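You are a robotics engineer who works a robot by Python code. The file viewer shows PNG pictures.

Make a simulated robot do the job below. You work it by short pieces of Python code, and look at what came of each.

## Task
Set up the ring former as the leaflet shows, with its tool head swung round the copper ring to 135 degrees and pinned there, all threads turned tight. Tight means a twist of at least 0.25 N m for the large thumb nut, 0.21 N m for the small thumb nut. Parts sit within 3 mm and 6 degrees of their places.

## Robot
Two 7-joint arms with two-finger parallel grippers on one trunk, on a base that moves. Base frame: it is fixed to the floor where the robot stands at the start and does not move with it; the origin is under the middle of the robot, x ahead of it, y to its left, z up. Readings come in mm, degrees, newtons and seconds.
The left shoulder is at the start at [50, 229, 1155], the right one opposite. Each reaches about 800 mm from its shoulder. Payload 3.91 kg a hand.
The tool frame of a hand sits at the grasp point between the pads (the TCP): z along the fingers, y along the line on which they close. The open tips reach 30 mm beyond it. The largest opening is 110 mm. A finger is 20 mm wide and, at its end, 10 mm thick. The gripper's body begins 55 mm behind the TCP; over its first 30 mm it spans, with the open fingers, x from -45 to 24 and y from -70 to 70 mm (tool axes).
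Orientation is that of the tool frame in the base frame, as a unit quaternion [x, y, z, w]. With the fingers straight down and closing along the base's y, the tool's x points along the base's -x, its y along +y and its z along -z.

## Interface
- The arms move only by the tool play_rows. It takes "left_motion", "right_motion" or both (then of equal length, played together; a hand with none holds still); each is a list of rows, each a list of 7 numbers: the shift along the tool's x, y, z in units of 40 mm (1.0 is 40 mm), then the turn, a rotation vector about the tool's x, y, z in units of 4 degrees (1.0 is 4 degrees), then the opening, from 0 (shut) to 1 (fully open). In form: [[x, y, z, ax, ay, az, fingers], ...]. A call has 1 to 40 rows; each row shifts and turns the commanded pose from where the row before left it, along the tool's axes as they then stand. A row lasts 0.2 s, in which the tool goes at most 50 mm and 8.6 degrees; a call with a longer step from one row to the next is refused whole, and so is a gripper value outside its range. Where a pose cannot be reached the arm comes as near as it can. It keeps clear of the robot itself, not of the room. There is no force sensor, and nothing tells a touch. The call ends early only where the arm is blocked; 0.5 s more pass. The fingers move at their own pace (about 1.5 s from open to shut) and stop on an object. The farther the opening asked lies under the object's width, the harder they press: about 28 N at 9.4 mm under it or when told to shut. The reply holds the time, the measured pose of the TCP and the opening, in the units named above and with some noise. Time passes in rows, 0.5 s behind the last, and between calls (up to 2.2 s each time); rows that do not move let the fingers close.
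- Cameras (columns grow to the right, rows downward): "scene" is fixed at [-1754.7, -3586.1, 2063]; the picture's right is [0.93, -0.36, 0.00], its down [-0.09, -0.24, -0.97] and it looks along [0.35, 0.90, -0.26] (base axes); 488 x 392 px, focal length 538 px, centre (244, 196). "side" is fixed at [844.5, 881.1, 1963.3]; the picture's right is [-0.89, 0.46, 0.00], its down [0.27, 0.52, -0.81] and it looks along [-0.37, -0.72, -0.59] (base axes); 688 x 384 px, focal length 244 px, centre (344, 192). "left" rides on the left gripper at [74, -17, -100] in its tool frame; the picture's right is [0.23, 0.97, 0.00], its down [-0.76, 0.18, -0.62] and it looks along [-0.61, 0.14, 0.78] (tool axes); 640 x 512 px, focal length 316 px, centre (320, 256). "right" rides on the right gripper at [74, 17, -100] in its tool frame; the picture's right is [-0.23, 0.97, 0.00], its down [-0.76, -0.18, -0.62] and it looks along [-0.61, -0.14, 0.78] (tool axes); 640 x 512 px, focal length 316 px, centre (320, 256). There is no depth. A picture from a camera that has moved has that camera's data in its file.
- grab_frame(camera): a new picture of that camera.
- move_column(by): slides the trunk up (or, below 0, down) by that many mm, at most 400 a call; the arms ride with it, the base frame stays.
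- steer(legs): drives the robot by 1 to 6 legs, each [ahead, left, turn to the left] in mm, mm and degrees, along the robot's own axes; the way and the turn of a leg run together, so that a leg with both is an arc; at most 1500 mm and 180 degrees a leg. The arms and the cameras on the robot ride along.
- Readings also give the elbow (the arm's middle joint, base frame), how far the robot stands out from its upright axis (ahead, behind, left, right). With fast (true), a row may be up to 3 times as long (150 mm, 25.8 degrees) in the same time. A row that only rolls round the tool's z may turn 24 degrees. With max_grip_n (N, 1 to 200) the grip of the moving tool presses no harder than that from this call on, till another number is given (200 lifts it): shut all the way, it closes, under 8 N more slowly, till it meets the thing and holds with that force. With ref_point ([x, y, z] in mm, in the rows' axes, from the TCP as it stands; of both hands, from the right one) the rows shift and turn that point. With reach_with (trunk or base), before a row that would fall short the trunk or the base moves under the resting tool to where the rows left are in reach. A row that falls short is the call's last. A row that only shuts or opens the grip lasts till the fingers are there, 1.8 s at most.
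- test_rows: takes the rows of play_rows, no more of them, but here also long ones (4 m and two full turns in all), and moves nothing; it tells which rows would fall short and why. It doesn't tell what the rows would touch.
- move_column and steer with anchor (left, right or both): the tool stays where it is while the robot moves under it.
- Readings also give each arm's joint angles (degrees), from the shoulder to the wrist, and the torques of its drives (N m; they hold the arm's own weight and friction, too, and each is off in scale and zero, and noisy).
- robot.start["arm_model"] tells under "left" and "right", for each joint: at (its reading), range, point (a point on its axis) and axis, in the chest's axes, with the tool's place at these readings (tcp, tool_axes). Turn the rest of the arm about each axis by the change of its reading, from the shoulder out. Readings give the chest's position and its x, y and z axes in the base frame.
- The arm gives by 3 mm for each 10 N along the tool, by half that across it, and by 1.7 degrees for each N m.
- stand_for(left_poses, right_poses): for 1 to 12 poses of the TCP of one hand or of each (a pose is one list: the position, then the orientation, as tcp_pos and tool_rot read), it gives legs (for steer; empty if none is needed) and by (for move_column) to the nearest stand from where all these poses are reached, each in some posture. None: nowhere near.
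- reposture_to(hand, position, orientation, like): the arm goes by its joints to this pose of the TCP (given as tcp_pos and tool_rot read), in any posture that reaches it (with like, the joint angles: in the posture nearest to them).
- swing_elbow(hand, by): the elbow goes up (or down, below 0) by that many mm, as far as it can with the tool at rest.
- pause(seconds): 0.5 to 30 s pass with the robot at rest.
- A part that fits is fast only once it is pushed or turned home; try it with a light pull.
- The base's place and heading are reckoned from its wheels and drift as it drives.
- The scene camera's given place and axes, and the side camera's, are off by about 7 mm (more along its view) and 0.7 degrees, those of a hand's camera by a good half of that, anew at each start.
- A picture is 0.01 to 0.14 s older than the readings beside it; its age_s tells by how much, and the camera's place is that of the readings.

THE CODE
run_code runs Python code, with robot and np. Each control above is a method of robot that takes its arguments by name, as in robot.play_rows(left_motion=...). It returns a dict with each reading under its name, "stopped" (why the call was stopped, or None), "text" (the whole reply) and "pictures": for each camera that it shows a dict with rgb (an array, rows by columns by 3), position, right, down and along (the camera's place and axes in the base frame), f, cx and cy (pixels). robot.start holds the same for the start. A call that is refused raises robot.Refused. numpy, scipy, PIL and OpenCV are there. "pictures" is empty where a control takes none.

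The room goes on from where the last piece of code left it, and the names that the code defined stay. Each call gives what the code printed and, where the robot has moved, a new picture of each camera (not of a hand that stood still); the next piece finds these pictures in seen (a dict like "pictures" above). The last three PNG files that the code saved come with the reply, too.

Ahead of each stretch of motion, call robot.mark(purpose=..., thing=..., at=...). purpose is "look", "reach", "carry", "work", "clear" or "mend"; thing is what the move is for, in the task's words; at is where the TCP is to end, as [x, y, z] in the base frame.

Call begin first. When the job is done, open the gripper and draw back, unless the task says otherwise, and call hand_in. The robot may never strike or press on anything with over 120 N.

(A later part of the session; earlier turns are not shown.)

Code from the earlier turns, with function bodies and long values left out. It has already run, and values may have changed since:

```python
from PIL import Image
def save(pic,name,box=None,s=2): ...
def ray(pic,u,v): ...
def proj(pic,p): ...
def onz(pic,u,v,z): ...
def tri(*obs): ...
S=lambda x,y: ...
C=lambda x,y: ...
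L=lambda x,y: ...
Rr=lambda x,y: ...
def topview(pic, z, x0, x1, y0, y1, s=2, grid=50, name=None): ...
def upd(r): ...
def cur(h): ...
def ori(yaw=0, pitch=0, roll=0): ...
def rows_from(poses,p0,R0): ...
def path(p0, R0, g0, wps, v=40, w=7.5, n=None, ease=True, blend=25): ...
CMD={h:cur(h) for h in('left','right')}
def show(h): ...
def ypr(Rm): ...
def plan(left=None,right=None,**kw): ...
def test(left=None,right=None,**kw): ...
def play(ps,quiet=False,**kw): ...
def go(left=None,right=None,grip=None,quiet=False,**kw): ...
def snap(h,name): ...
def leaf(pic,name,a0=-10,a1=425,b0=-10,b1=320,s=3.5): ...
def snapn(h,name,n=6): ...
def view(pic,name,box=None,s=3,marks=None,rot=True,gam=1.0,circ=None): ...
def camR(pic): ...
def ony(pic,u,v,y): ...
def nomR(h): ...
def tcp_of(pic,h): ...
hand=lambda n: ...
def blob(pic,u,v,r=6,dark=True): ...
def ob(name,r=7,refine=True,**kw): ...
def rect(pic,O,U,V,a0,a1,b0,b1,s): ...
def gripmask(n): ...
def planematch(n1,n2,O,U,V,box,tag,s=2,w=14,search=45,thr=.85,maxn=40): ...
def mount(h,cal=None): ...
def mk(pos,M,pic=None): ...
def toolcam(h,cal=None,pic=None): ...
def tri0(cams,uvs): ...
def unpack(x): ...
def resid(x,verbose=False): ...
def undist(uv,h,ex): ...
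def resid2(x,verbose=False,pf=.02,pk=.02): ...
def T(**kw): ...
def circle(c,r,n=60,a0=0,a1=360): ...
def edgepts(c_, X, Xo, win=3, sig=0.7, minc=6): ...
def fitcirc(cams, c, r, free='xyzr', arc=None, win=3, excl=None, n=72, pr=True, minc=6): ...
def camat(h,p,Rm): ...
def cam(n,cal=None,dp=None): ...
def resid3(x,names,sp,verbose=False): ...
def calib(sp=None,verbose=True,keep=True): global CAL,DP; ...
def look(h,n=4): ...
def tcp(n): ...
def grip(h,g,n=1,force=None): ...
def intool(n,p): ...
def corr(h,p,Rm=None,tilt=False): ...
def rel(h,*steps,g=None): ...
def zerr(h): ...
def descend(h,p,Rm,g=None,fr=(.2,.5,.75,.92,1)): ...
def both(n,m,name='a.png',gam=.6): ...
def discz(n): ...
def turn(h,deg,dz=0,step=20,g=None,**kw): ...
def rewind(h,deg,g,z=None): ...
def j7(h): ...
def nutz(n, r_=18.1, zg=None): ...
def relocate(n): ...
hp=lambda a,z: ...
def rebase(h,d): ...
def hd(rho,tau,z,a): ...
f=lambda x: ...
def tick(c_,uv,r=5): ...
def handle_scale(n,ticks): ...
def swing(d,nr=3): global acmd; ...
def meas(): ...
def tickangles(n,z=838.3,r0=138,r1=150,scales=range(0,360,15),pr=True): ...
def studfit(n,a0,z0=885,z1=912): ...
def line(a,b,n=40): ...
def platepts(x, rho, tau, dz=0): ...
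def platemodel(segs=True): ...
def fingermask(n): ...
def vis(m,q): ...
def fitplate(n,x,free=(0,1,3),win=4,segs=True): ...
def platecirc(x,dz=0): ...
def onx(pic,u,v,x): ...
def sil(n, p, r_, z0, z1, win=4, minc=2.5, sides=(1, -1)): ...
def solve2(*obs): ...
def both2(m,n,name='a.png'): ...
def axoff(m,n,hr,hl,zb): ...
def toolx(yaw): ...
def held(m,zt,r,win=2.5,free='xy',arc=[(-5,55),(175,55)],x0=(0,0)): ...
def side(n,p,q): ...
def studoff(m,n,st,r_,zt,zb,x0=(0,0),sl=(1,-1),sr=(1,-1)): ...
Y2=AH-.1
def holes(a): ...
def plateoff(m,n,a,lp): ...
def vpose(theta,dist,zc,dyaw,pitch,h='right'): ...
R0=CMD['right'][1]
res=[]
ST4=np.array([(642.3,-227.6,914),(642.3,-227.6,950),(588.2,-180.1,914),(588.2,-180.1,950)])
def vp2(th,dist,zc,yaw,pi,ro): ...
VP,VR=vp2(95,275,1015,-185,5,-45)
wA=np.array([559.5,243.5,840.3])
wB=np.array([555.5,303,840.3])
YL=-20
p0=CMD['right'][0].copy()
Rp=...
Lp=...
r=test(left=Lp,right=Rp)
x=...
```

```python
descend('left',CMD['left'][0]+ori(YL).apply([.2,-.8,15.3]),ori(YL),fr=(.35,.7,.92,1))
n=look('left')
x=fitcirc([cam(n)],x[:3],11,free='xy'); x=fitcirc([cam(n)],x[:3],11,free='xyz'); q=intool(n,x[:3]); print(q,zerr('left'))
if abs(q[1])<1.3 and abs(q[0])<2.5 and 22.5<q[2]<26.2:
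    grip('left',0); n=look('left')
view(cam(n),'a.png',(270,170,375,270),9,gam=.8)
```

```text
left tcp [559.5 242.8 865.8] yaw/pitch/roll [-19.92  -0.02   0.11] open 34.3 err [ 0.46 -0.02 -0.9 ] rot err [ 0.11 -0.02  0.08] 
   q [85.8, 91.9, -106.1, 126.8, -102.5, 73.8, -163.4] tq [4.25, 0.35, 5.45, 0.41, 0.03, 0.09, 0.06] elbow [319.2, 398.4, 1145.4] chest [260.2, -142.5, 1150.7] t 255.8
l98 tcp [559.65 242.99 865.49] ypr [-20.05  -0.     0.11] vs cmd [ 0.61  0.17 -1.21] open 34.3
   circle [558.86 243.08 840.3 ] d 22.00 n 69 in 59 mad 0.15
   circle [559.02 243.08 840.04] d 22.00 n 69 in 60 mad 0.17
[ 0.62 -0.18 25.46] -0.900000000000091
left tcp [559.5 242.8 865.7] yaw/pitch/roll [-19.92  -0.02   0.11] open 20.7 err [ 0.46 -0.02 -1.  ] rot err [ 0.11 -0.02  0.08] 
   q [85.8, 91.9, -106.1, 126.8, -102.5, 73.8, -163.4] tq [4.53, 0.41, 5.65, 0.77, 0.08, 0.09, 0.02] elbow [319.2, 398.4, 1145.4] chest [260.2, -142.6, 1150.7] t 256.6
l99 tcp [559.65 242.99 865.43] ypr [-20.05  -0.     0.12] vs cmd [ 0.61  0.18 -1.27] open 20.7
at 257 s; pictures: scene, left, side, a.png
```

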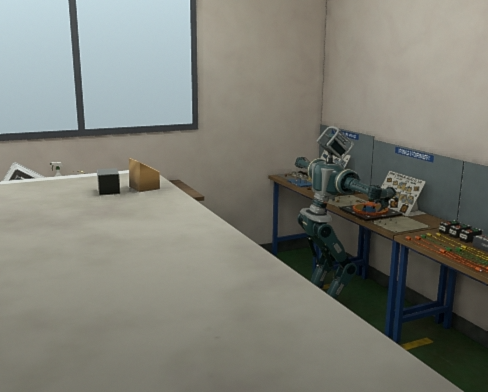

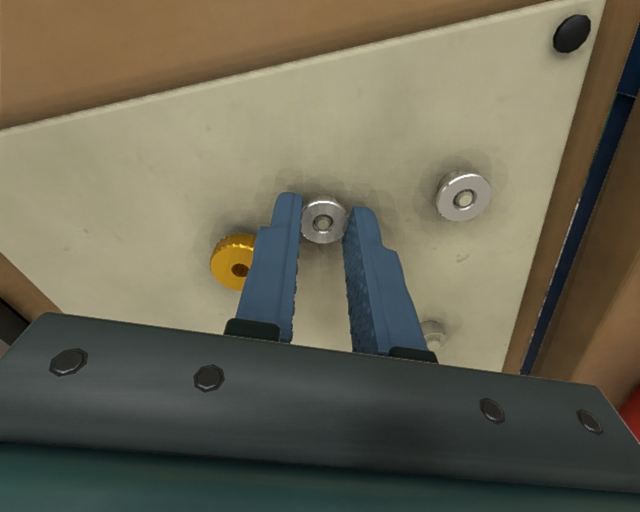

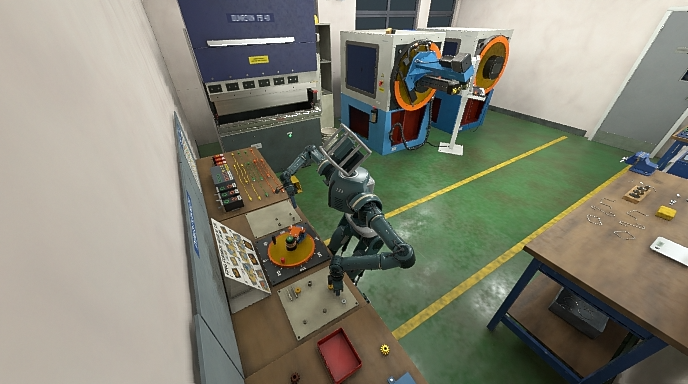

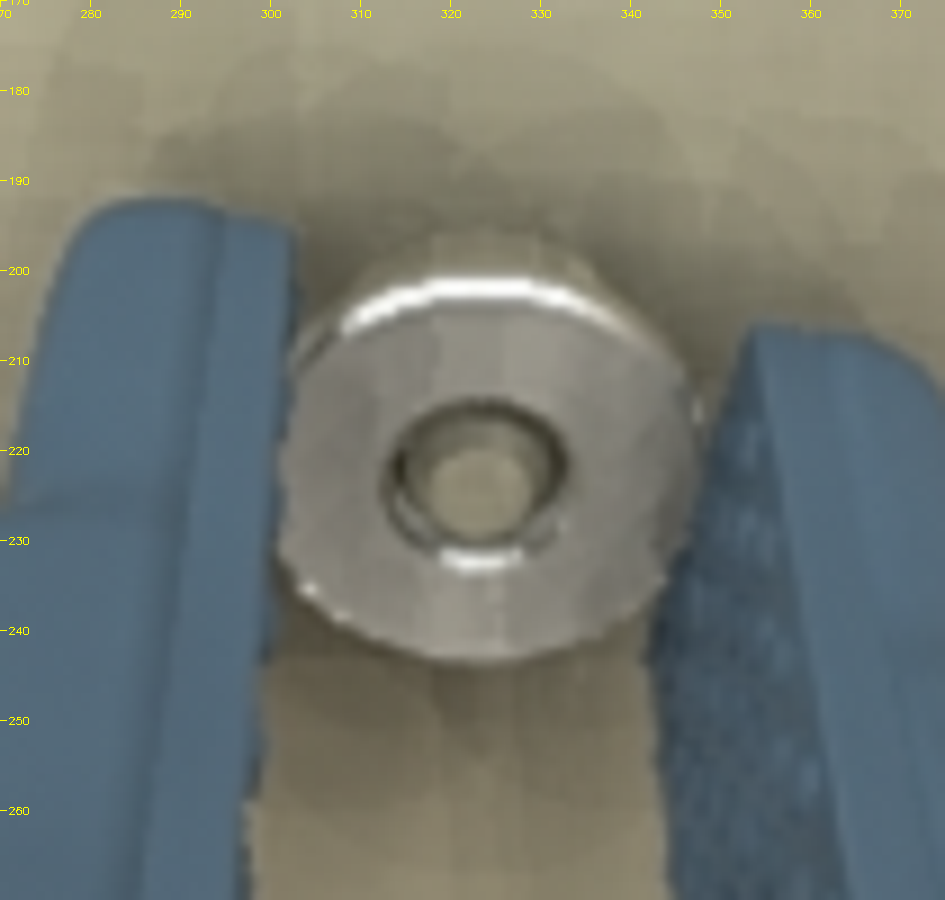

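```python
SF=np.array([642.3,-227.6]); SN=np.array([588.2,-180.1])
Y2=15; p=CMD['left'][0].copy(); tg=np.r_[SF,0]-.5*toolx(Y2)+[-.3,.3,0]
Lp=[(p+[0,0,8],ori(YL),0),(p+[0,-3,32],ori(YL),0),((582,120,962),ori(-10),0),((630,-165,990),ori(11),0),((tg[0]-1,tg[1]+7,984),ori(Y2),0),((tg[0],tg[1],972),ori(Y2),0),((tg[0],tg[1],964.5),ori(Y2),0)]
r=test(left=Lp)
if 'every' in r['text']:
    robot.mark(purpose='carry',thing='silver washer',at=[642.5,-227.5,948])
    go(left=Lp)
    n=look('left'); m=look('right')
    w=held(n,25.3,11,x0=(.6,0),arc=[(0,100)]); wi=held(n,25.3,4.8,x0=(.6,0),arc=None,free='xyr')
    A=view(cam(n),None,(285,175,365,255),11,gam=.8,circ=[circle(w[:3],11,36),circle(np.r_[w[:2],931.5],3.3,24),circle(np.r_[w[:2],916.5],4,24)]);B=view(cam(m),None,(105,45,193,133),10,gam=.8);Image.fromarray(np.hstack([A,B])).save('a.png')
```

```text
every row is in reach
left tcp [ 641.2 -229.   962.5] yaw/pitch/roll [15.17 -0.13 -0.1 ] open 20.7 err [-1.28 -1.83 -2.  ] rot err [-0.13  0.1   0.17] 
   q [98.1, 0.4, -98.2, 90.3, -81.7, 81.8, -76.2] tq [12.99, 1.28, 6.56, -1.27, -0.01, 0.01, 0.04] elbow [619.1, 67.8, 1194.4] chest [258.1, -142.5, 1152.4] t 260.0
l100 tcp [ 641.96 -228.52  962.36] ypr [15.04 -0.1  -0.11] vs cmd [-0.53 -1.35 -2.14] open 20.7
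r92 tcp [ 567.15 -387.64  962.54] ypr [174.76   5.03 -45.13] vs cmd [-0.5   1.03 -0.44] open 65.8
   circle [ 641.66 -229.13  937.06] d 22.00 n 29 in 24 mad 0.26
   in tool [ 0.4  -0.46 25.3 ]
   circle [ 641.82 -228.59  937.06] d 9.69 n 62 in 55 mad 0.16
   in tool [ 0.11  0.02 25.3 ]
at 260 s; pictures: scene, left, side, a.png
```

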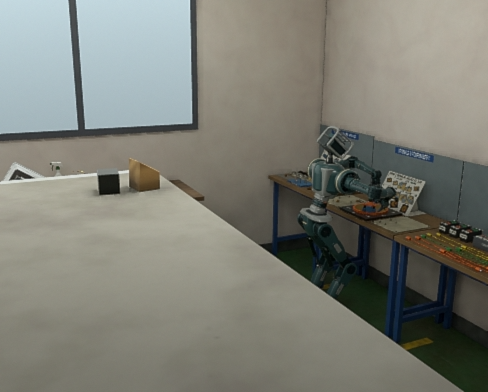

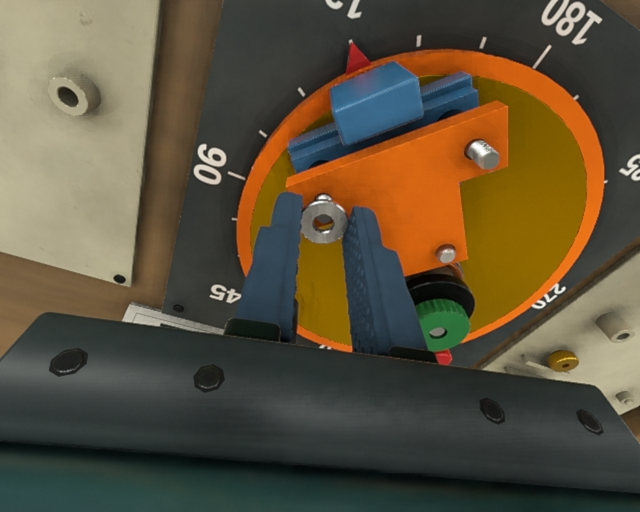

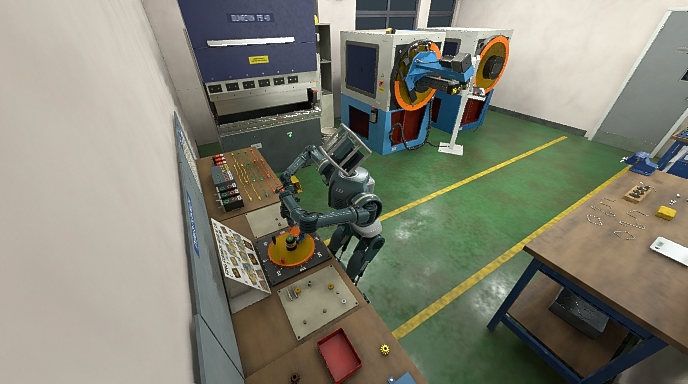

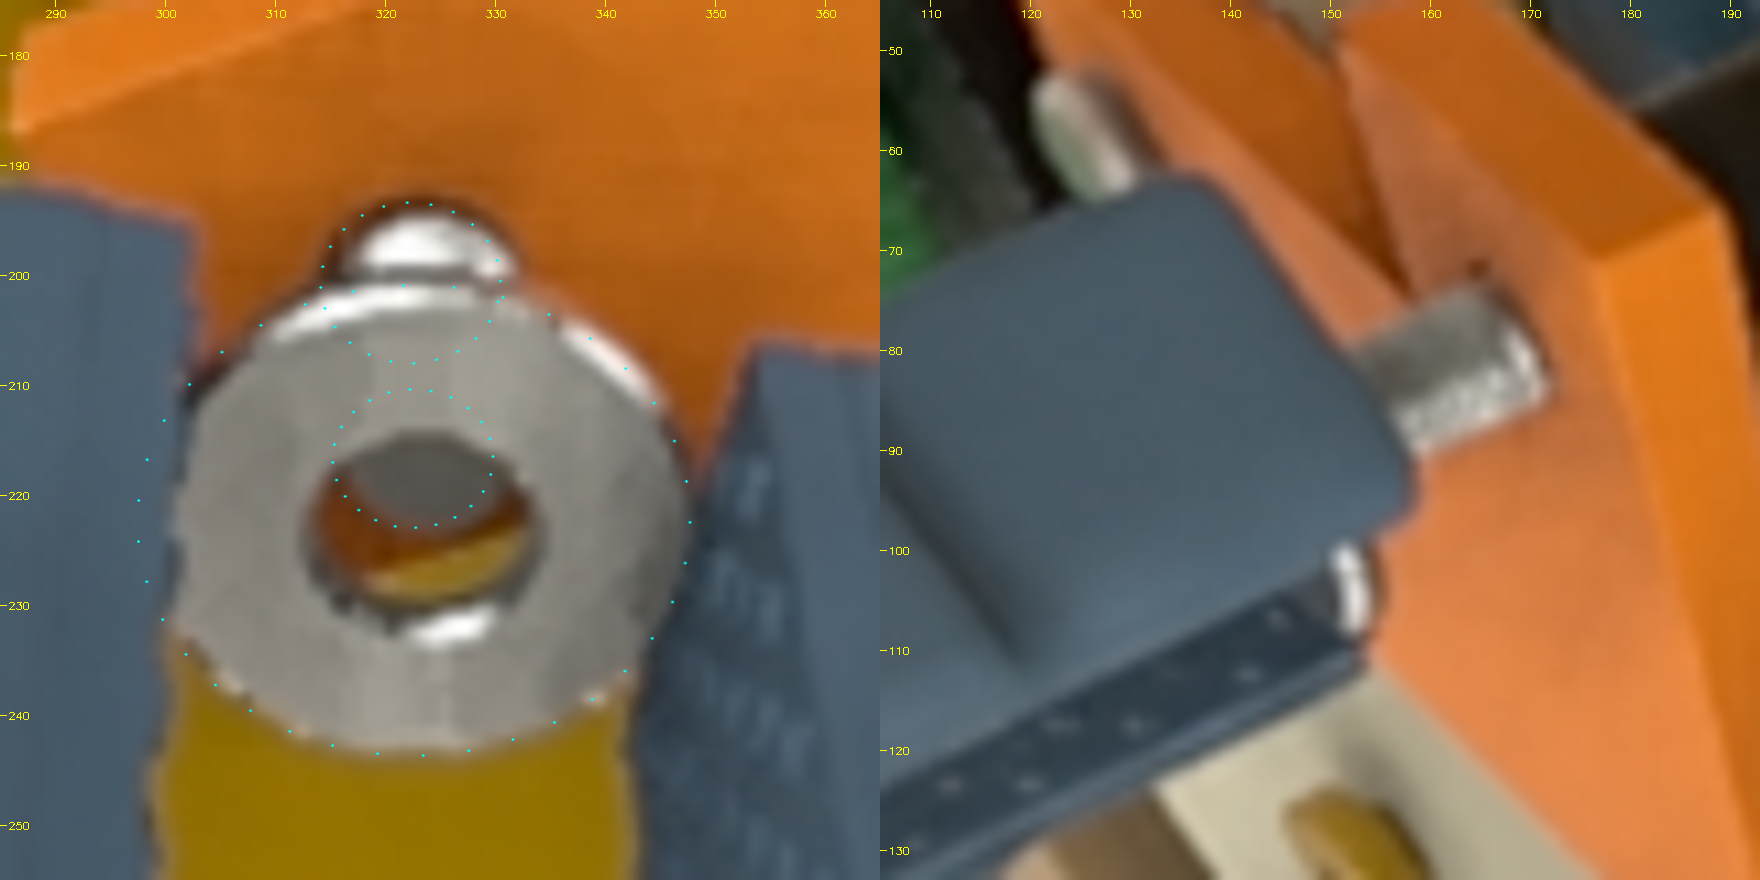

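```python
play({'left':rel('left',(0,0,-2),(0,0,-2),(0,0,-2.5),(0,0,-2.5))})
n=look('left'); m=look('right')
A=view(cam(n),None,(285,175,365,255),11,gam=.8);B=view(cam(m),None,(105,45,193,133),10,gam=.8);Image.fromarray(np.hstack([A,B])).save('a.png')
```

```text
left tcp [ 642.2 -227.7  954.3] yaw/pitch/roll [15.06 -0.14 -0.21] open 20.7 err [-0.28 -0.53 -1.2 ] rot err [-0.24  0.08  0.06] 
   q [97.3, 0.3, -98.8, 90.3, -82.6, 81.0, -76.2] tq [12.86, 0.37, 6.43, -1.58, 0.05, 0.05, 0.09] elbow [616.4, 69.3, 1187.5] chest [258.1, -142.5, 1152.4] t 261.1
l101 tcp [ 642.66 -227.49  954.14] ypr [14.94 -0.05 -0.15] vs cmd [ 0.18 -0.32 -1.36] open 20.7
r93 tcp [ 567.15 -387.67  962.52] ypr [174.75   5.05 -45.14] vs cmd [-0.49  1.   -0.46] open 65.8
at 261 s; pictures: scene, left, side, a.png
```

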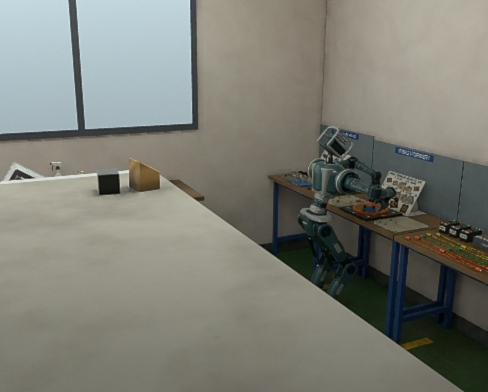

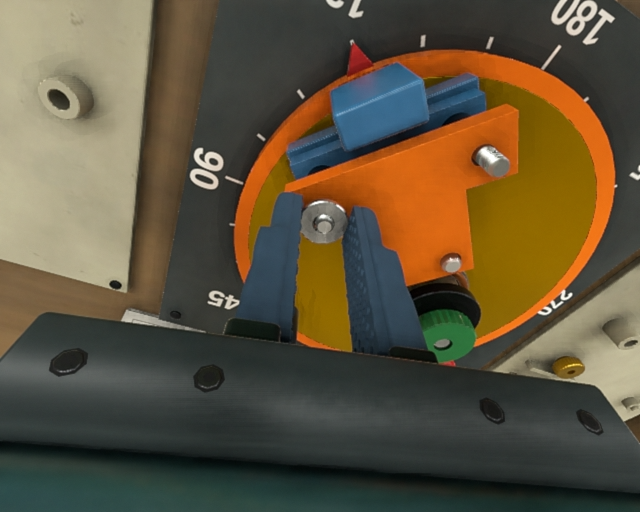

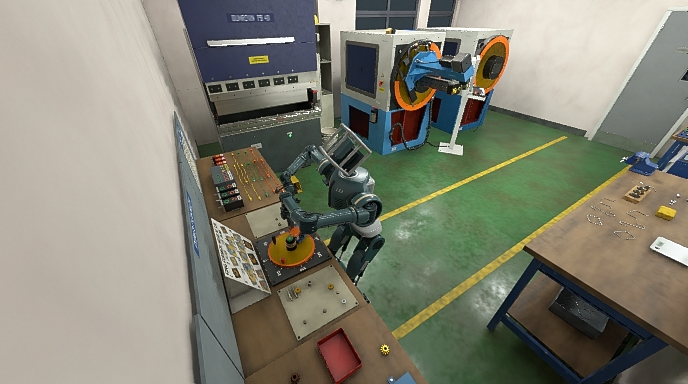

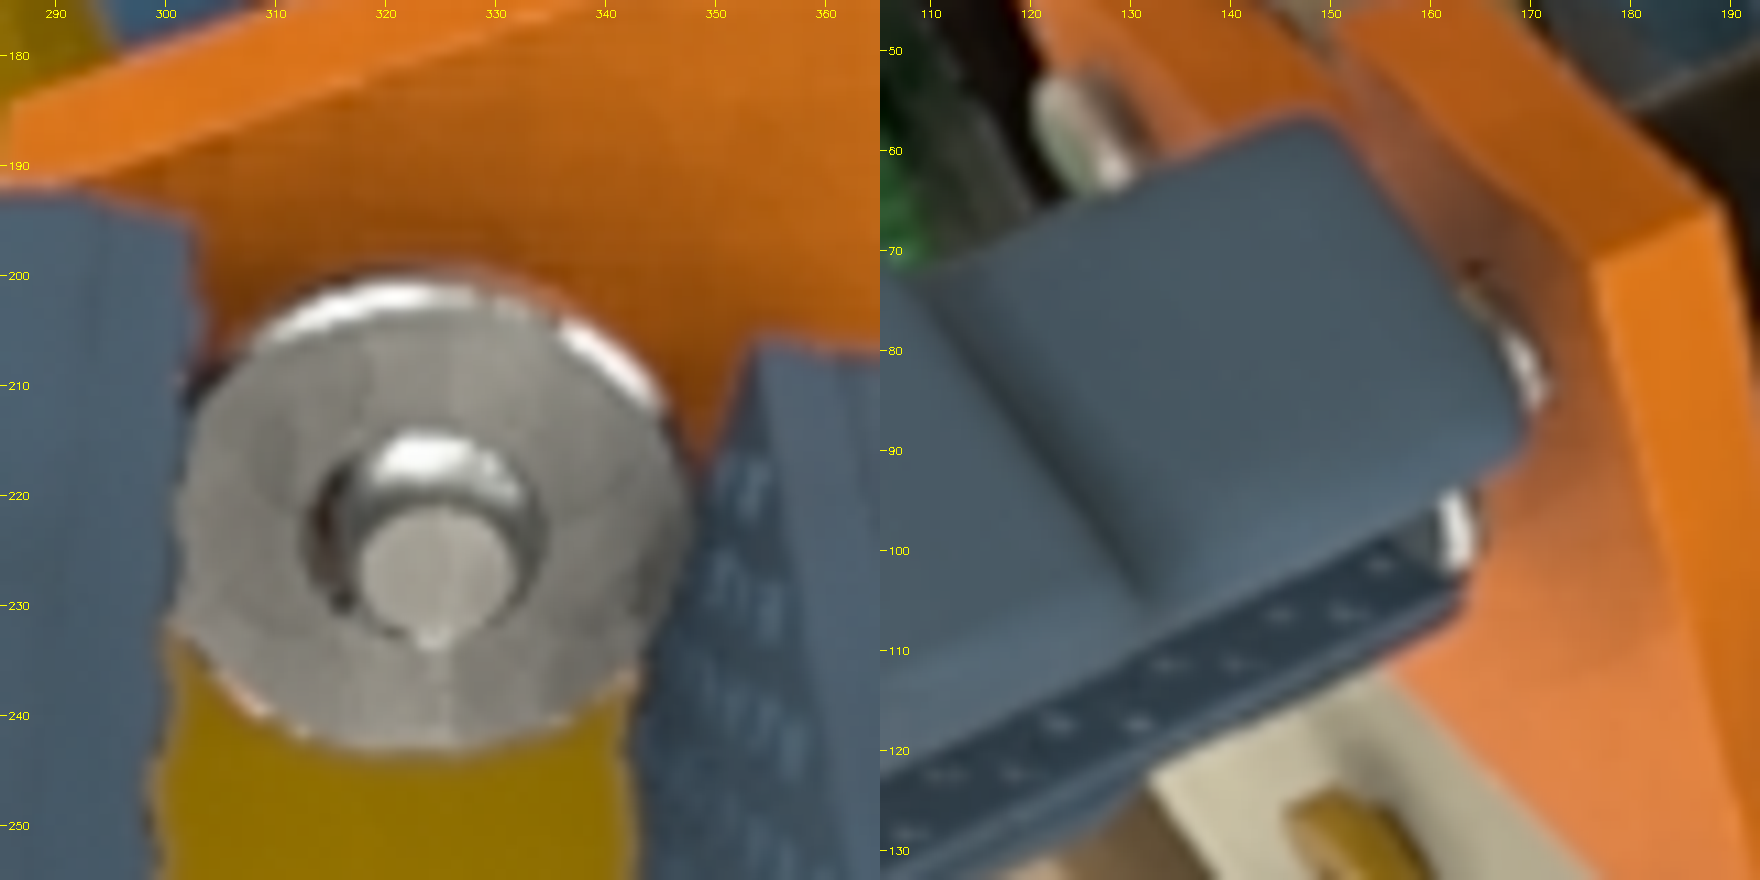

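```python
xb=fitcirc([cam('l97')],wB,11,free='xyr',win=4); xb2=fitcirc([cam('l98')],wB,11,free='xyr',win=4); wB=(xb[:3]+xb2[:3])/2
play({'left':rel('left',(0,.3,-2.5),(0,0,-2.5),(0,0,-1.2))})
robot.mark(purpose='clear',thing='silver washer',at=[642.5,-227,985])
p=CMD['left'][0].copy()
play({'left':[(p,ori(Y2),.27)]},quiet=True)
YL=45; tg=wB+[-.3,.3,0]
robot.mark(purpose='reach',thing='second silver washer',at=[tg[0],tg[1],865.3])
go(left=[(p+[0,0,10],ori(Y2),.27),(p+[0,0,28],ori(Y2),.27),((638,-200,990),ori(17),.29),((580,150,972),ori(37),.31),((tg[0]+2,tg[1]-12,914),ori(YL),.31),((tg[0],tg[1],891),ori(YL),.31),((tg[0],tg[1],882.5),ori(YL),.31)])
m=look('right'); n=look('left')
x=fitcirc([cam(n)],wB,11,free='xyr'); print(intool(n,x[:3]))
A=view(cam(m),None,(100,20,260,190),5,gam=.8);B=view(cam(n),None,(250,130,420,300),5);Image.fromarray(np.hstack([A,B])).save('a.png')
```

```text
circle [555.41 302.06 840.3 ] d 21.93 n 60 in 56 mad 0.20
   circle [554.87 302.59 840.3 ] d 21.77 n 59 in 49 mad 0.15
left tcp [ 642.6 -226.1  949.4] yaw/pitch/roll [15.06 -0.13 -0.1 ] open 20.7 err [0.12 0.77 0.1 ] rot err [-0.13  0.1   0.06] 
   q [96.8, 0.4, -99.3, 90.3, -83.1, 80.6, -76.2] tq [12.63, 0.11, 6.48, -1.33, 0.02, 0.05, 0.08] elbow [618.1, 66.7, 1185.5] chest [258.1, -142.5, 1152.4] t 262.0
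left tcp [555.3 303.  882.4] yaw/pitch/roll [45.18 -0.19 -0.17] open 34.0 err [ 0.46  0.38 -0.1 ] rot err [-0.26  0.02  0.18] 
   q [92.1, 99.4, -107.2, 120.7, -97.9, 77.2, -112.7] tq [3.25, -0.36, 5.94, 0.45, -0.02, 0.08, 0.1] elbow [275.7, 394.4, 1140.5] chest [259.3, -141.9, 1148.9] t 266.4
r94 tcp [ 567.12 -387.76  962.51] ypr [174.74   5.04 -45.14] vs cmd [-0.52  0.9  -0.47] open 65.8
l102 tcp [555.38 303.37 882.39] ypr [44.98 -0.21 -0.15] vs cmd [ 0.54  0.75 -0.11] open 34.0
   circle [554.95 302.32 840.3 ] d 21.85 n 69 in 54 mad 0.18
[ 0.9  -0.33 42.1 ]
at 266 s; pictures: scene, left, side, a.png
```

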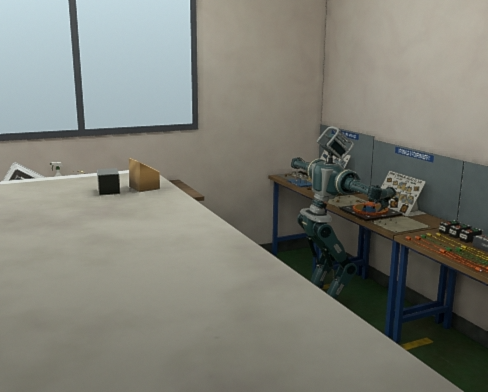

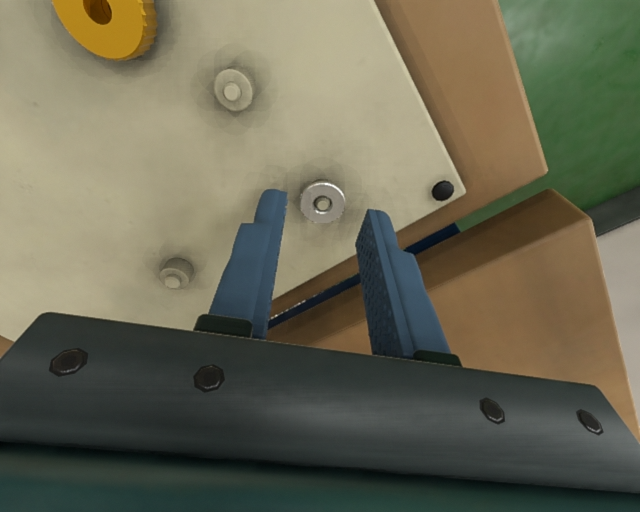

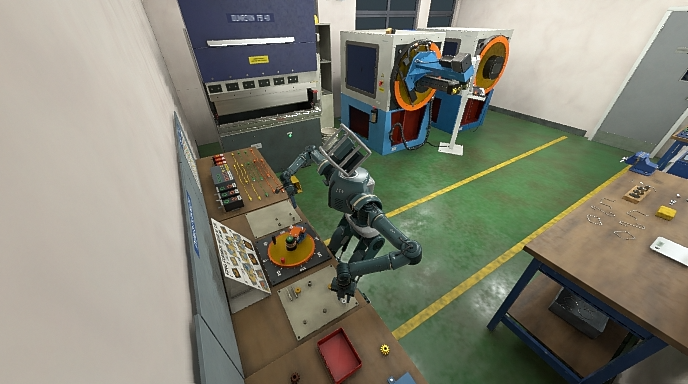

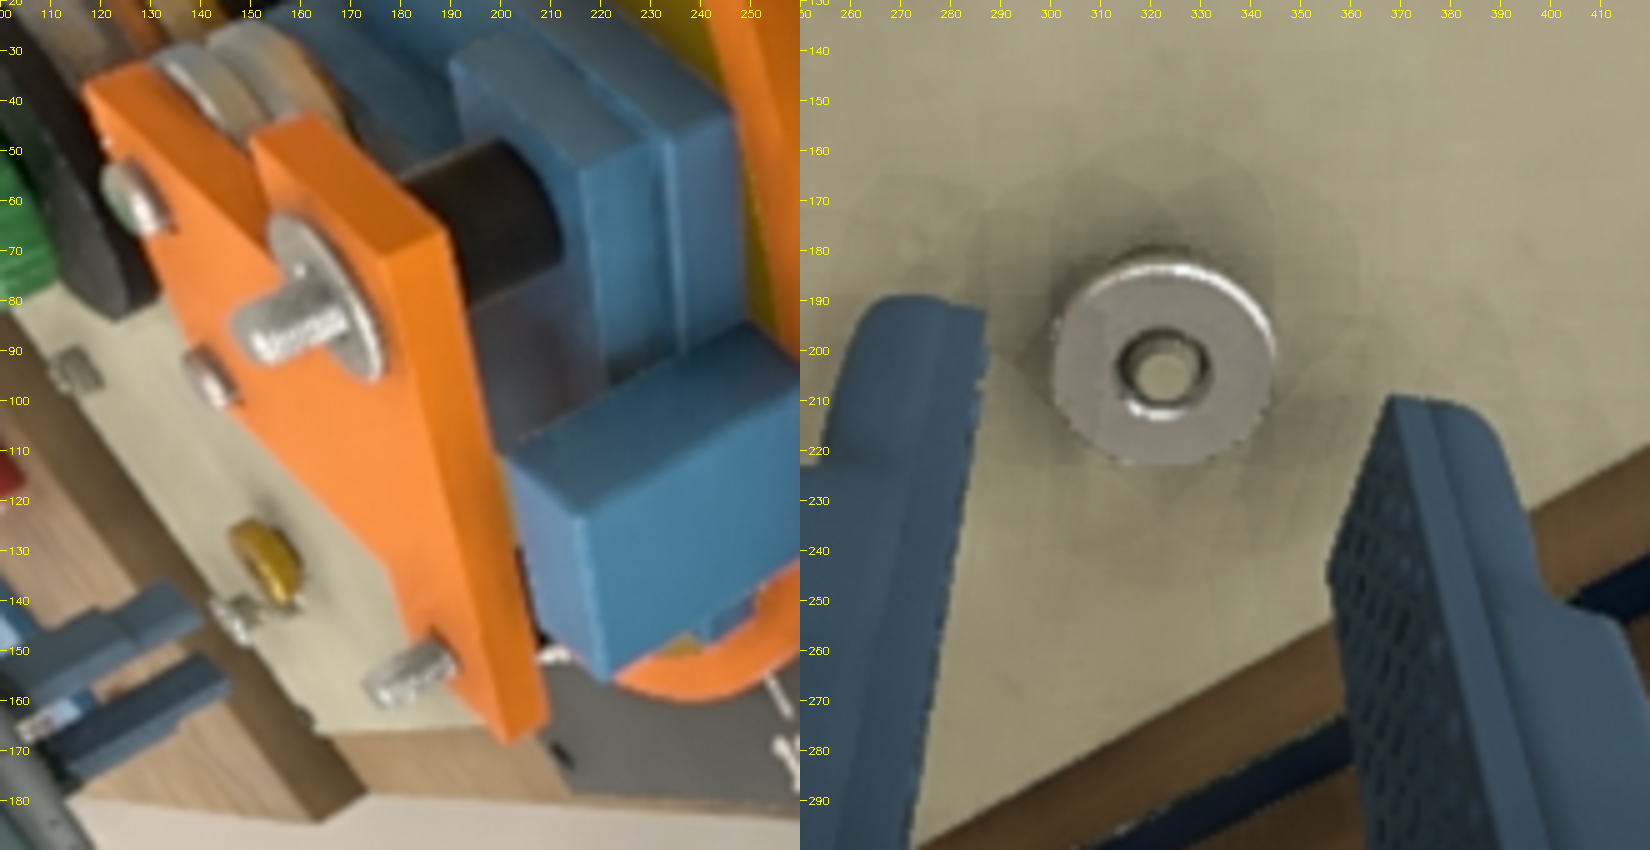

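```python
descend('left',CMD['left'][0]+ori(YL).apply([.5,-.2,17.3]),ori(YL),fr=(.35,.7,.92,1))
n=look('left')
x=fitcirc([cam(n)],x[:3],11,free='xy'); x=fitcirc([cam(n)],x[:3],11,free='xyz'); q=intool(n,x[:3]); print(q,zerr('left'))
if abs(q[1])<1.3 and abs(q[0])<2.5 and 22.5<q[2]<26.4:
    grip('left',0); n=look('left')
view(cam(n),'a.png',(270,170,375,270),9,gam=.8)
```

```text
left tcp [554.1 302.5 865.2] yaw/pitch/roll [45.18 -0.19 -0.17] open 34.0 err [-0.53  0.37  0.  ] rot err [-0.26  0.02  0.18] 
   q [90.1, 98.3, -109.0, 119.9, -99.5, 73.6, -112.0] tq [3.25, -0.21, 5.93, 0.26, 0.03, 0.11, 0.02] elbow [284.3, 396.9, 1142.8] chest [259.3, -141.9, 1148.9] t 267.5
l103 tcp [554.43 303.   864.96] ypr [45.12 -0.13 -0.13] vs cmd [-0.2   0.87 -0.24] open 34.0
   circle [554.8  303.25 840.3 ] d 22.00 n 71 in 62 mad 0.20
   circle [554.7  303.1  840.58] d 22.00 n 71 in 62 mad 0.20
[-0.31 -0.06 24.37] 0.0
left tcp [554.1 302.5 865.1] yaw/pitch/roll [45.18 -0.19 -0.17] open 20.9 err [-0.53  0.37 -0.1 ] rot err [-0.26  0.02  0.18] 
   q [90.1, 98.3, -109.0, 119.8, -99.5, 73.6, -112.0] tq [3.63, -0.21, 5.83, 0.14, 0.07, 0.13, 0.04] elbow [284.3, 396.9, 1142.8] chest [259.3, -141.9, 1148.9] t 268.3
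l104 tcp [554.43 303.   864.86] ypr [45.12 -0.13 -0.13] vs cmd [-0.2   0.87 -0.34] open 20.9
at 268 s; pictures: scene, left, side, a.png
```

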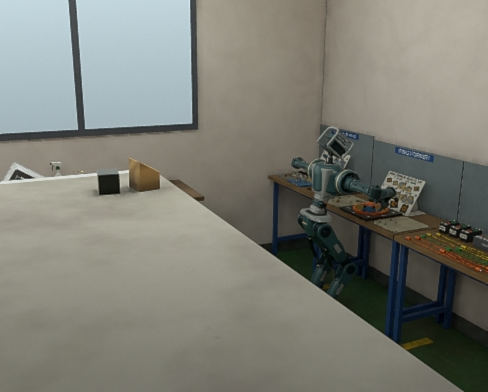

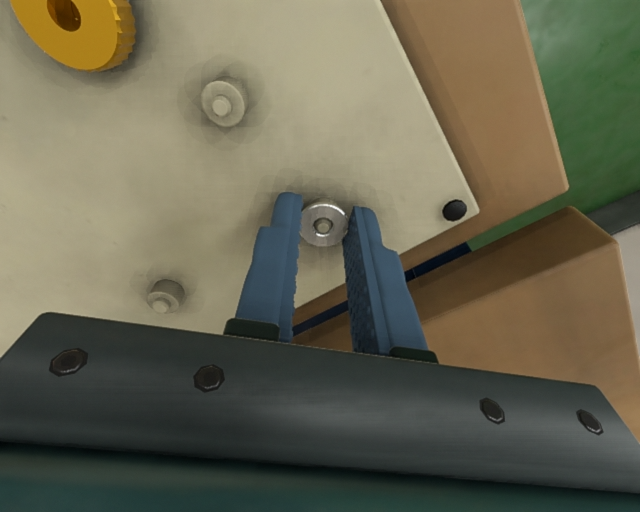

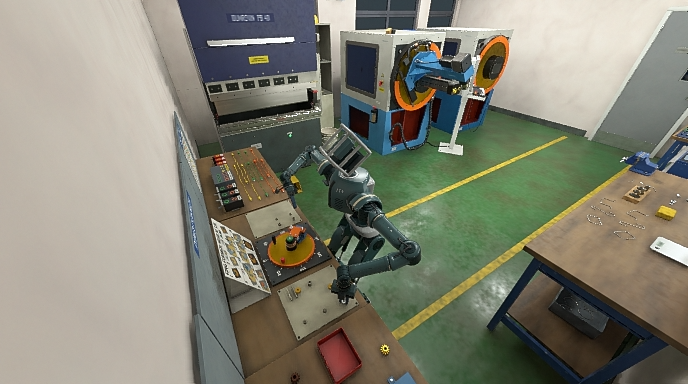

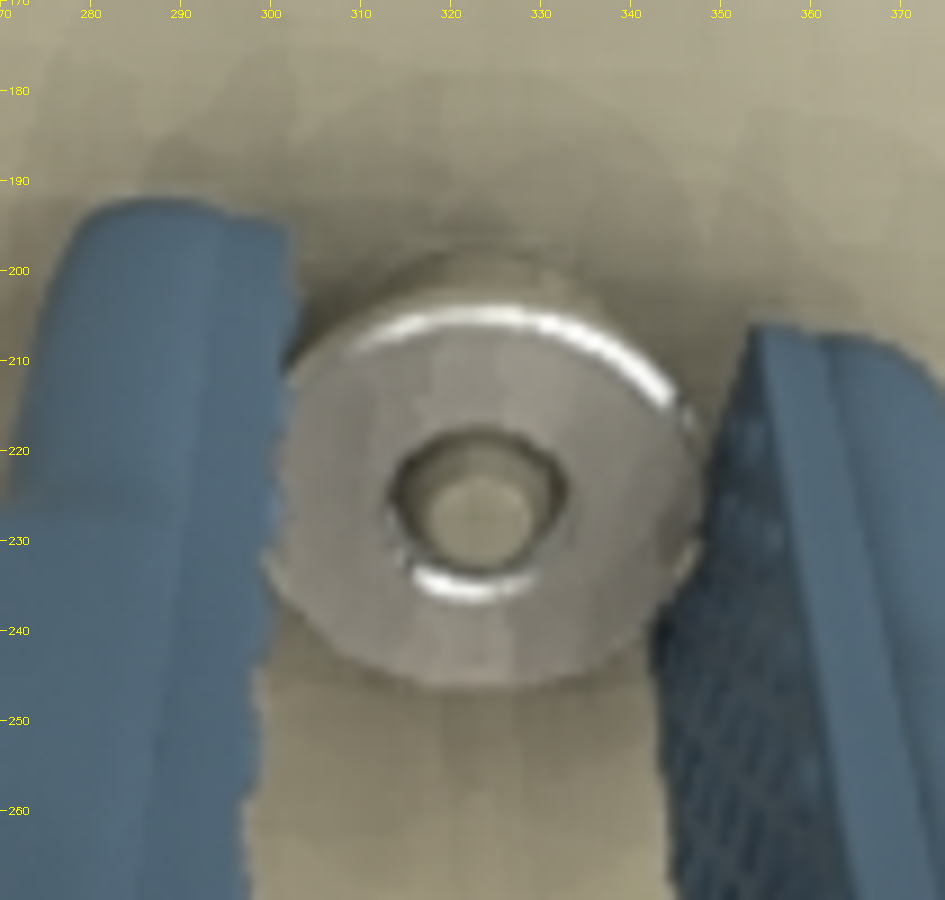

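```python
Y2=80; p=CMD['left'][0].copy(); tg=np.r_[SN,0]+.5*toolx(Y2)+[.2,.6,0]
Lp=[(p+[0,0,8],ori(YL),0),(p+[0,-3,32],ori(YL),0),((566,175,962),ori(55),0),((585,-120,990),ori(76),0),((tg[0],tg[1]+7,984),ori(Y2),0),((tg[0],tg[1],971),ori(Y2),0),((tg[0],tg[1],964),ori(Y2),0)]
r=test(left=Lp)
if 'every' in r['text']:
    robot.mark(purpose='carry',thing='second silver washer',at=[588.2,-180,948])
    go(left=Lp)
    n=look('left'); m=look('right')
    wi=held(n,24.5,4.8,x0=(-.5,0),arc=None,free='xyr')
    A=view(cam(n),None,(285,175,365,255),11,gam=.8,circ=[circle(wi[:3],11,36),circle(np.r_[wi[:2],931.5],3.3,24),circle(np.r_[wi[:2],916.5],4,24)]);B=view(cam(m),None,(130,110,218,198),10,gam=.8);Image.fromarray(np.hstack([A,B])).save('a.png')
```

```text
every row is in reach
left tcp [ 588.  -180.8  962.1] yaw/pitch/roll [80.02  0.01 -0.16] open 20.9 err [-0.31 -0.81 -1.9 ] rot err [-0.01 -0.16  0.02] 
   q [100.5, 8.7, -99.2, 109.1, -82.7, 79.4, -1.1] tq [12.3, 1.22, 6.61, -1.22, 0.01, 0.05, 0.05] elbow [615.7, 114.6, 1204.3] chest [259.5, -142.5, 1152.2] t 271.8
l105 tcp [ 587.88 -180.92  962.02] ypr [80.05 -0.12 -0.17] vs cmd [-0.43 -0.93 -1.98] open 20.9
r95 tcp [ 567.34 -387.78  962.31] ypr [174.77   5.04 -45.14] vs cmd [-0.3   0.89 -0.67] open 65.8
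   circle [ 587.96 -180.39  937.52] d 8.65 n 66 in 56 mad 0.19
   in tool [-0.58  0.09 24.5 ]
at 272 s; pictures: scene, left, side, a.png
```

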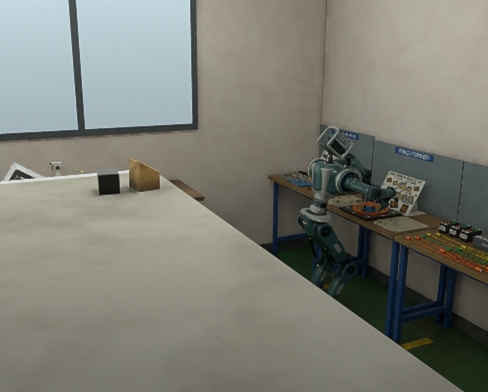

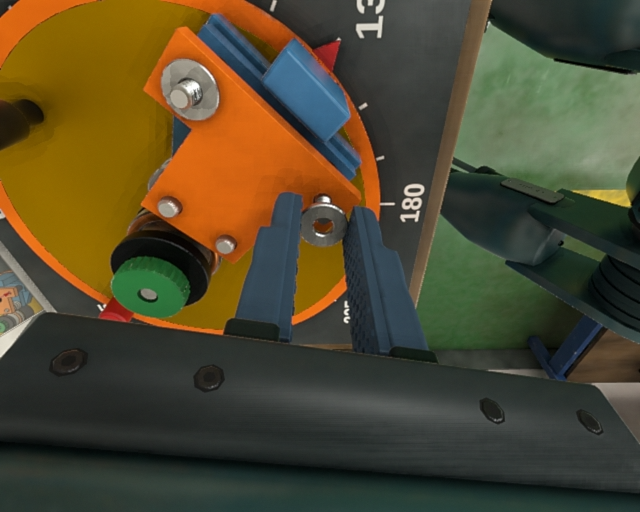

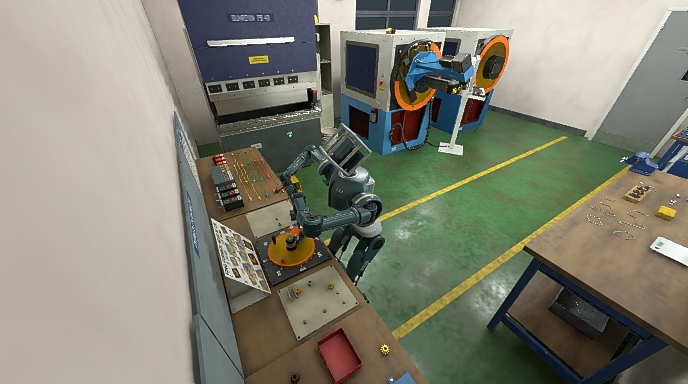

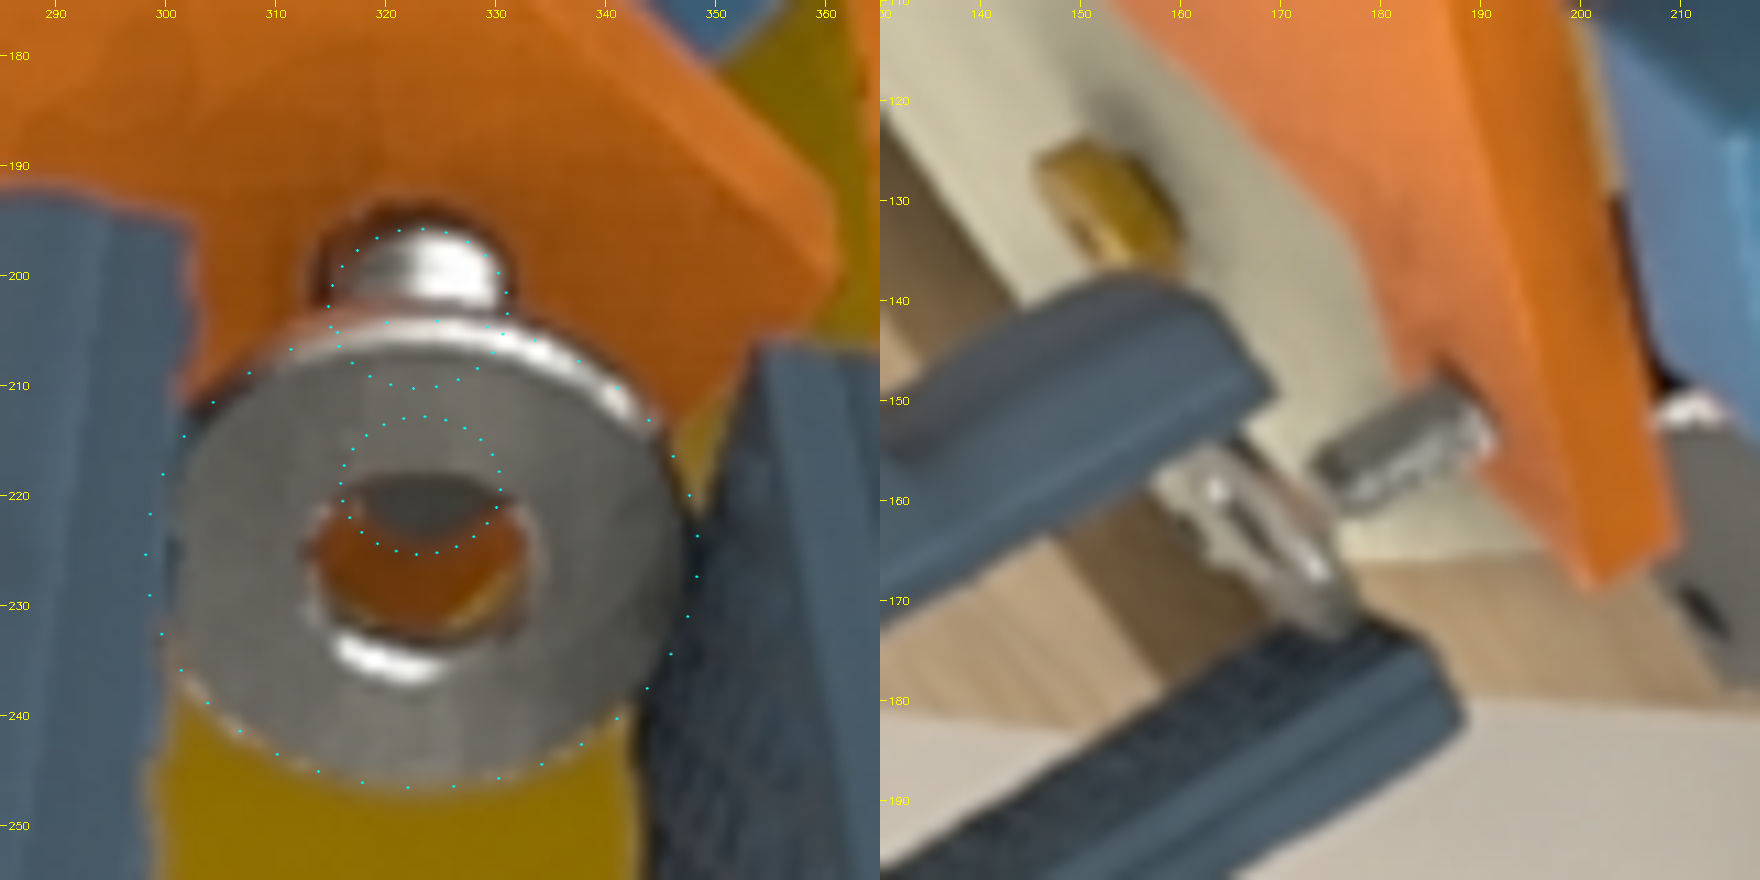

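```python
play({'left':rel('left',(-.2,-.9,-2),(0,0,-2),(0,0,-2.5),(0,0,-2.5))})
n=look('left'); m=look('right')
A=view(cam(n),None,(285,175,365,255),11,gam=.8);B=view(cam(m),None,(130,110,218,198),10,gam=.8);Image.fromarray(np.hstack([A,B])).save('a.png')
nA=np.array([578.2,200.3,843.7]); nB=np.array([734.5,143.5,843.7])
for k in ['l17','l49','l50']: fitcirc([cam(k)],nA,4.1,free='xyr',win=3); fitcirc([cam(k)],nA,13.7,free='xyr',arc=[(0,70)],win=3)
for k in ['l27','l28','l50']: fitcirc([cam(k)],nB,4.1,free='xyr',win=3)
```

```text
left tcp [ 589.  -180.8  953.8] yaw/pitch/roll [80.02  0.01 -0.16] open 20.9 err [ 0.89  0.09 -1.2 ] rot err [-0.01 -0.16  0.02] 
   q [99.7, 8.5, -100.1, 109.0, -83.7, 78.8, -1.0] tq [11.45, 0.88, 6.1, -1.23, -0.08, 0.02, 0.09] elbow [615.5, 112.1, 1197.1] chest [259.5, -142.4, 1152.2] t 273.0
l106 tcp [ 588.96 -180.94  953.83] ypr [79.97  0.02 -0.2 ] vs cmd [ 0.85 -0.05 -1.17] open 20.9
r96 tcp [ 567.32 -387.77  962.35] ypr [174.75   5.04 -45.14] vs cmd [-0.33  0.9  -0.63] open 65.8
   circle [577.72 200.39 843.7 ] d 8.44 n 72 in 72 mad 0.06
   circle [577.67 200.42 843.7 ] d 27.53 n 26 in 25 mad 0.09
   circle [578.23 200.4  843.7 ] d 8.56 n 72 in 72 mad 0.05
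   circle [578.41 199.62 843.7 ] d 28.97 n 28 in 26 mad 0.13
   circle [579.14 200.55 843.7 ] d 8.61 n 72 in 72 mad 0.06
   circle [579.21 200.19 843.7 ] d 28.38 n 28 in 27 mad 0.08
   circle [734.07 143.93 843.7 ] d 8.48 n 72 in 72 mad 0.08
   circle [732.83 143.54 843.7 ] d 8.53 n 72 in 72 mad 0.11
   circle [735.23 143.32 843.7 ] d 8.42 n 72 in 72 mad 0.07
at 273 s; pictures: scene, left, side, a.png
```

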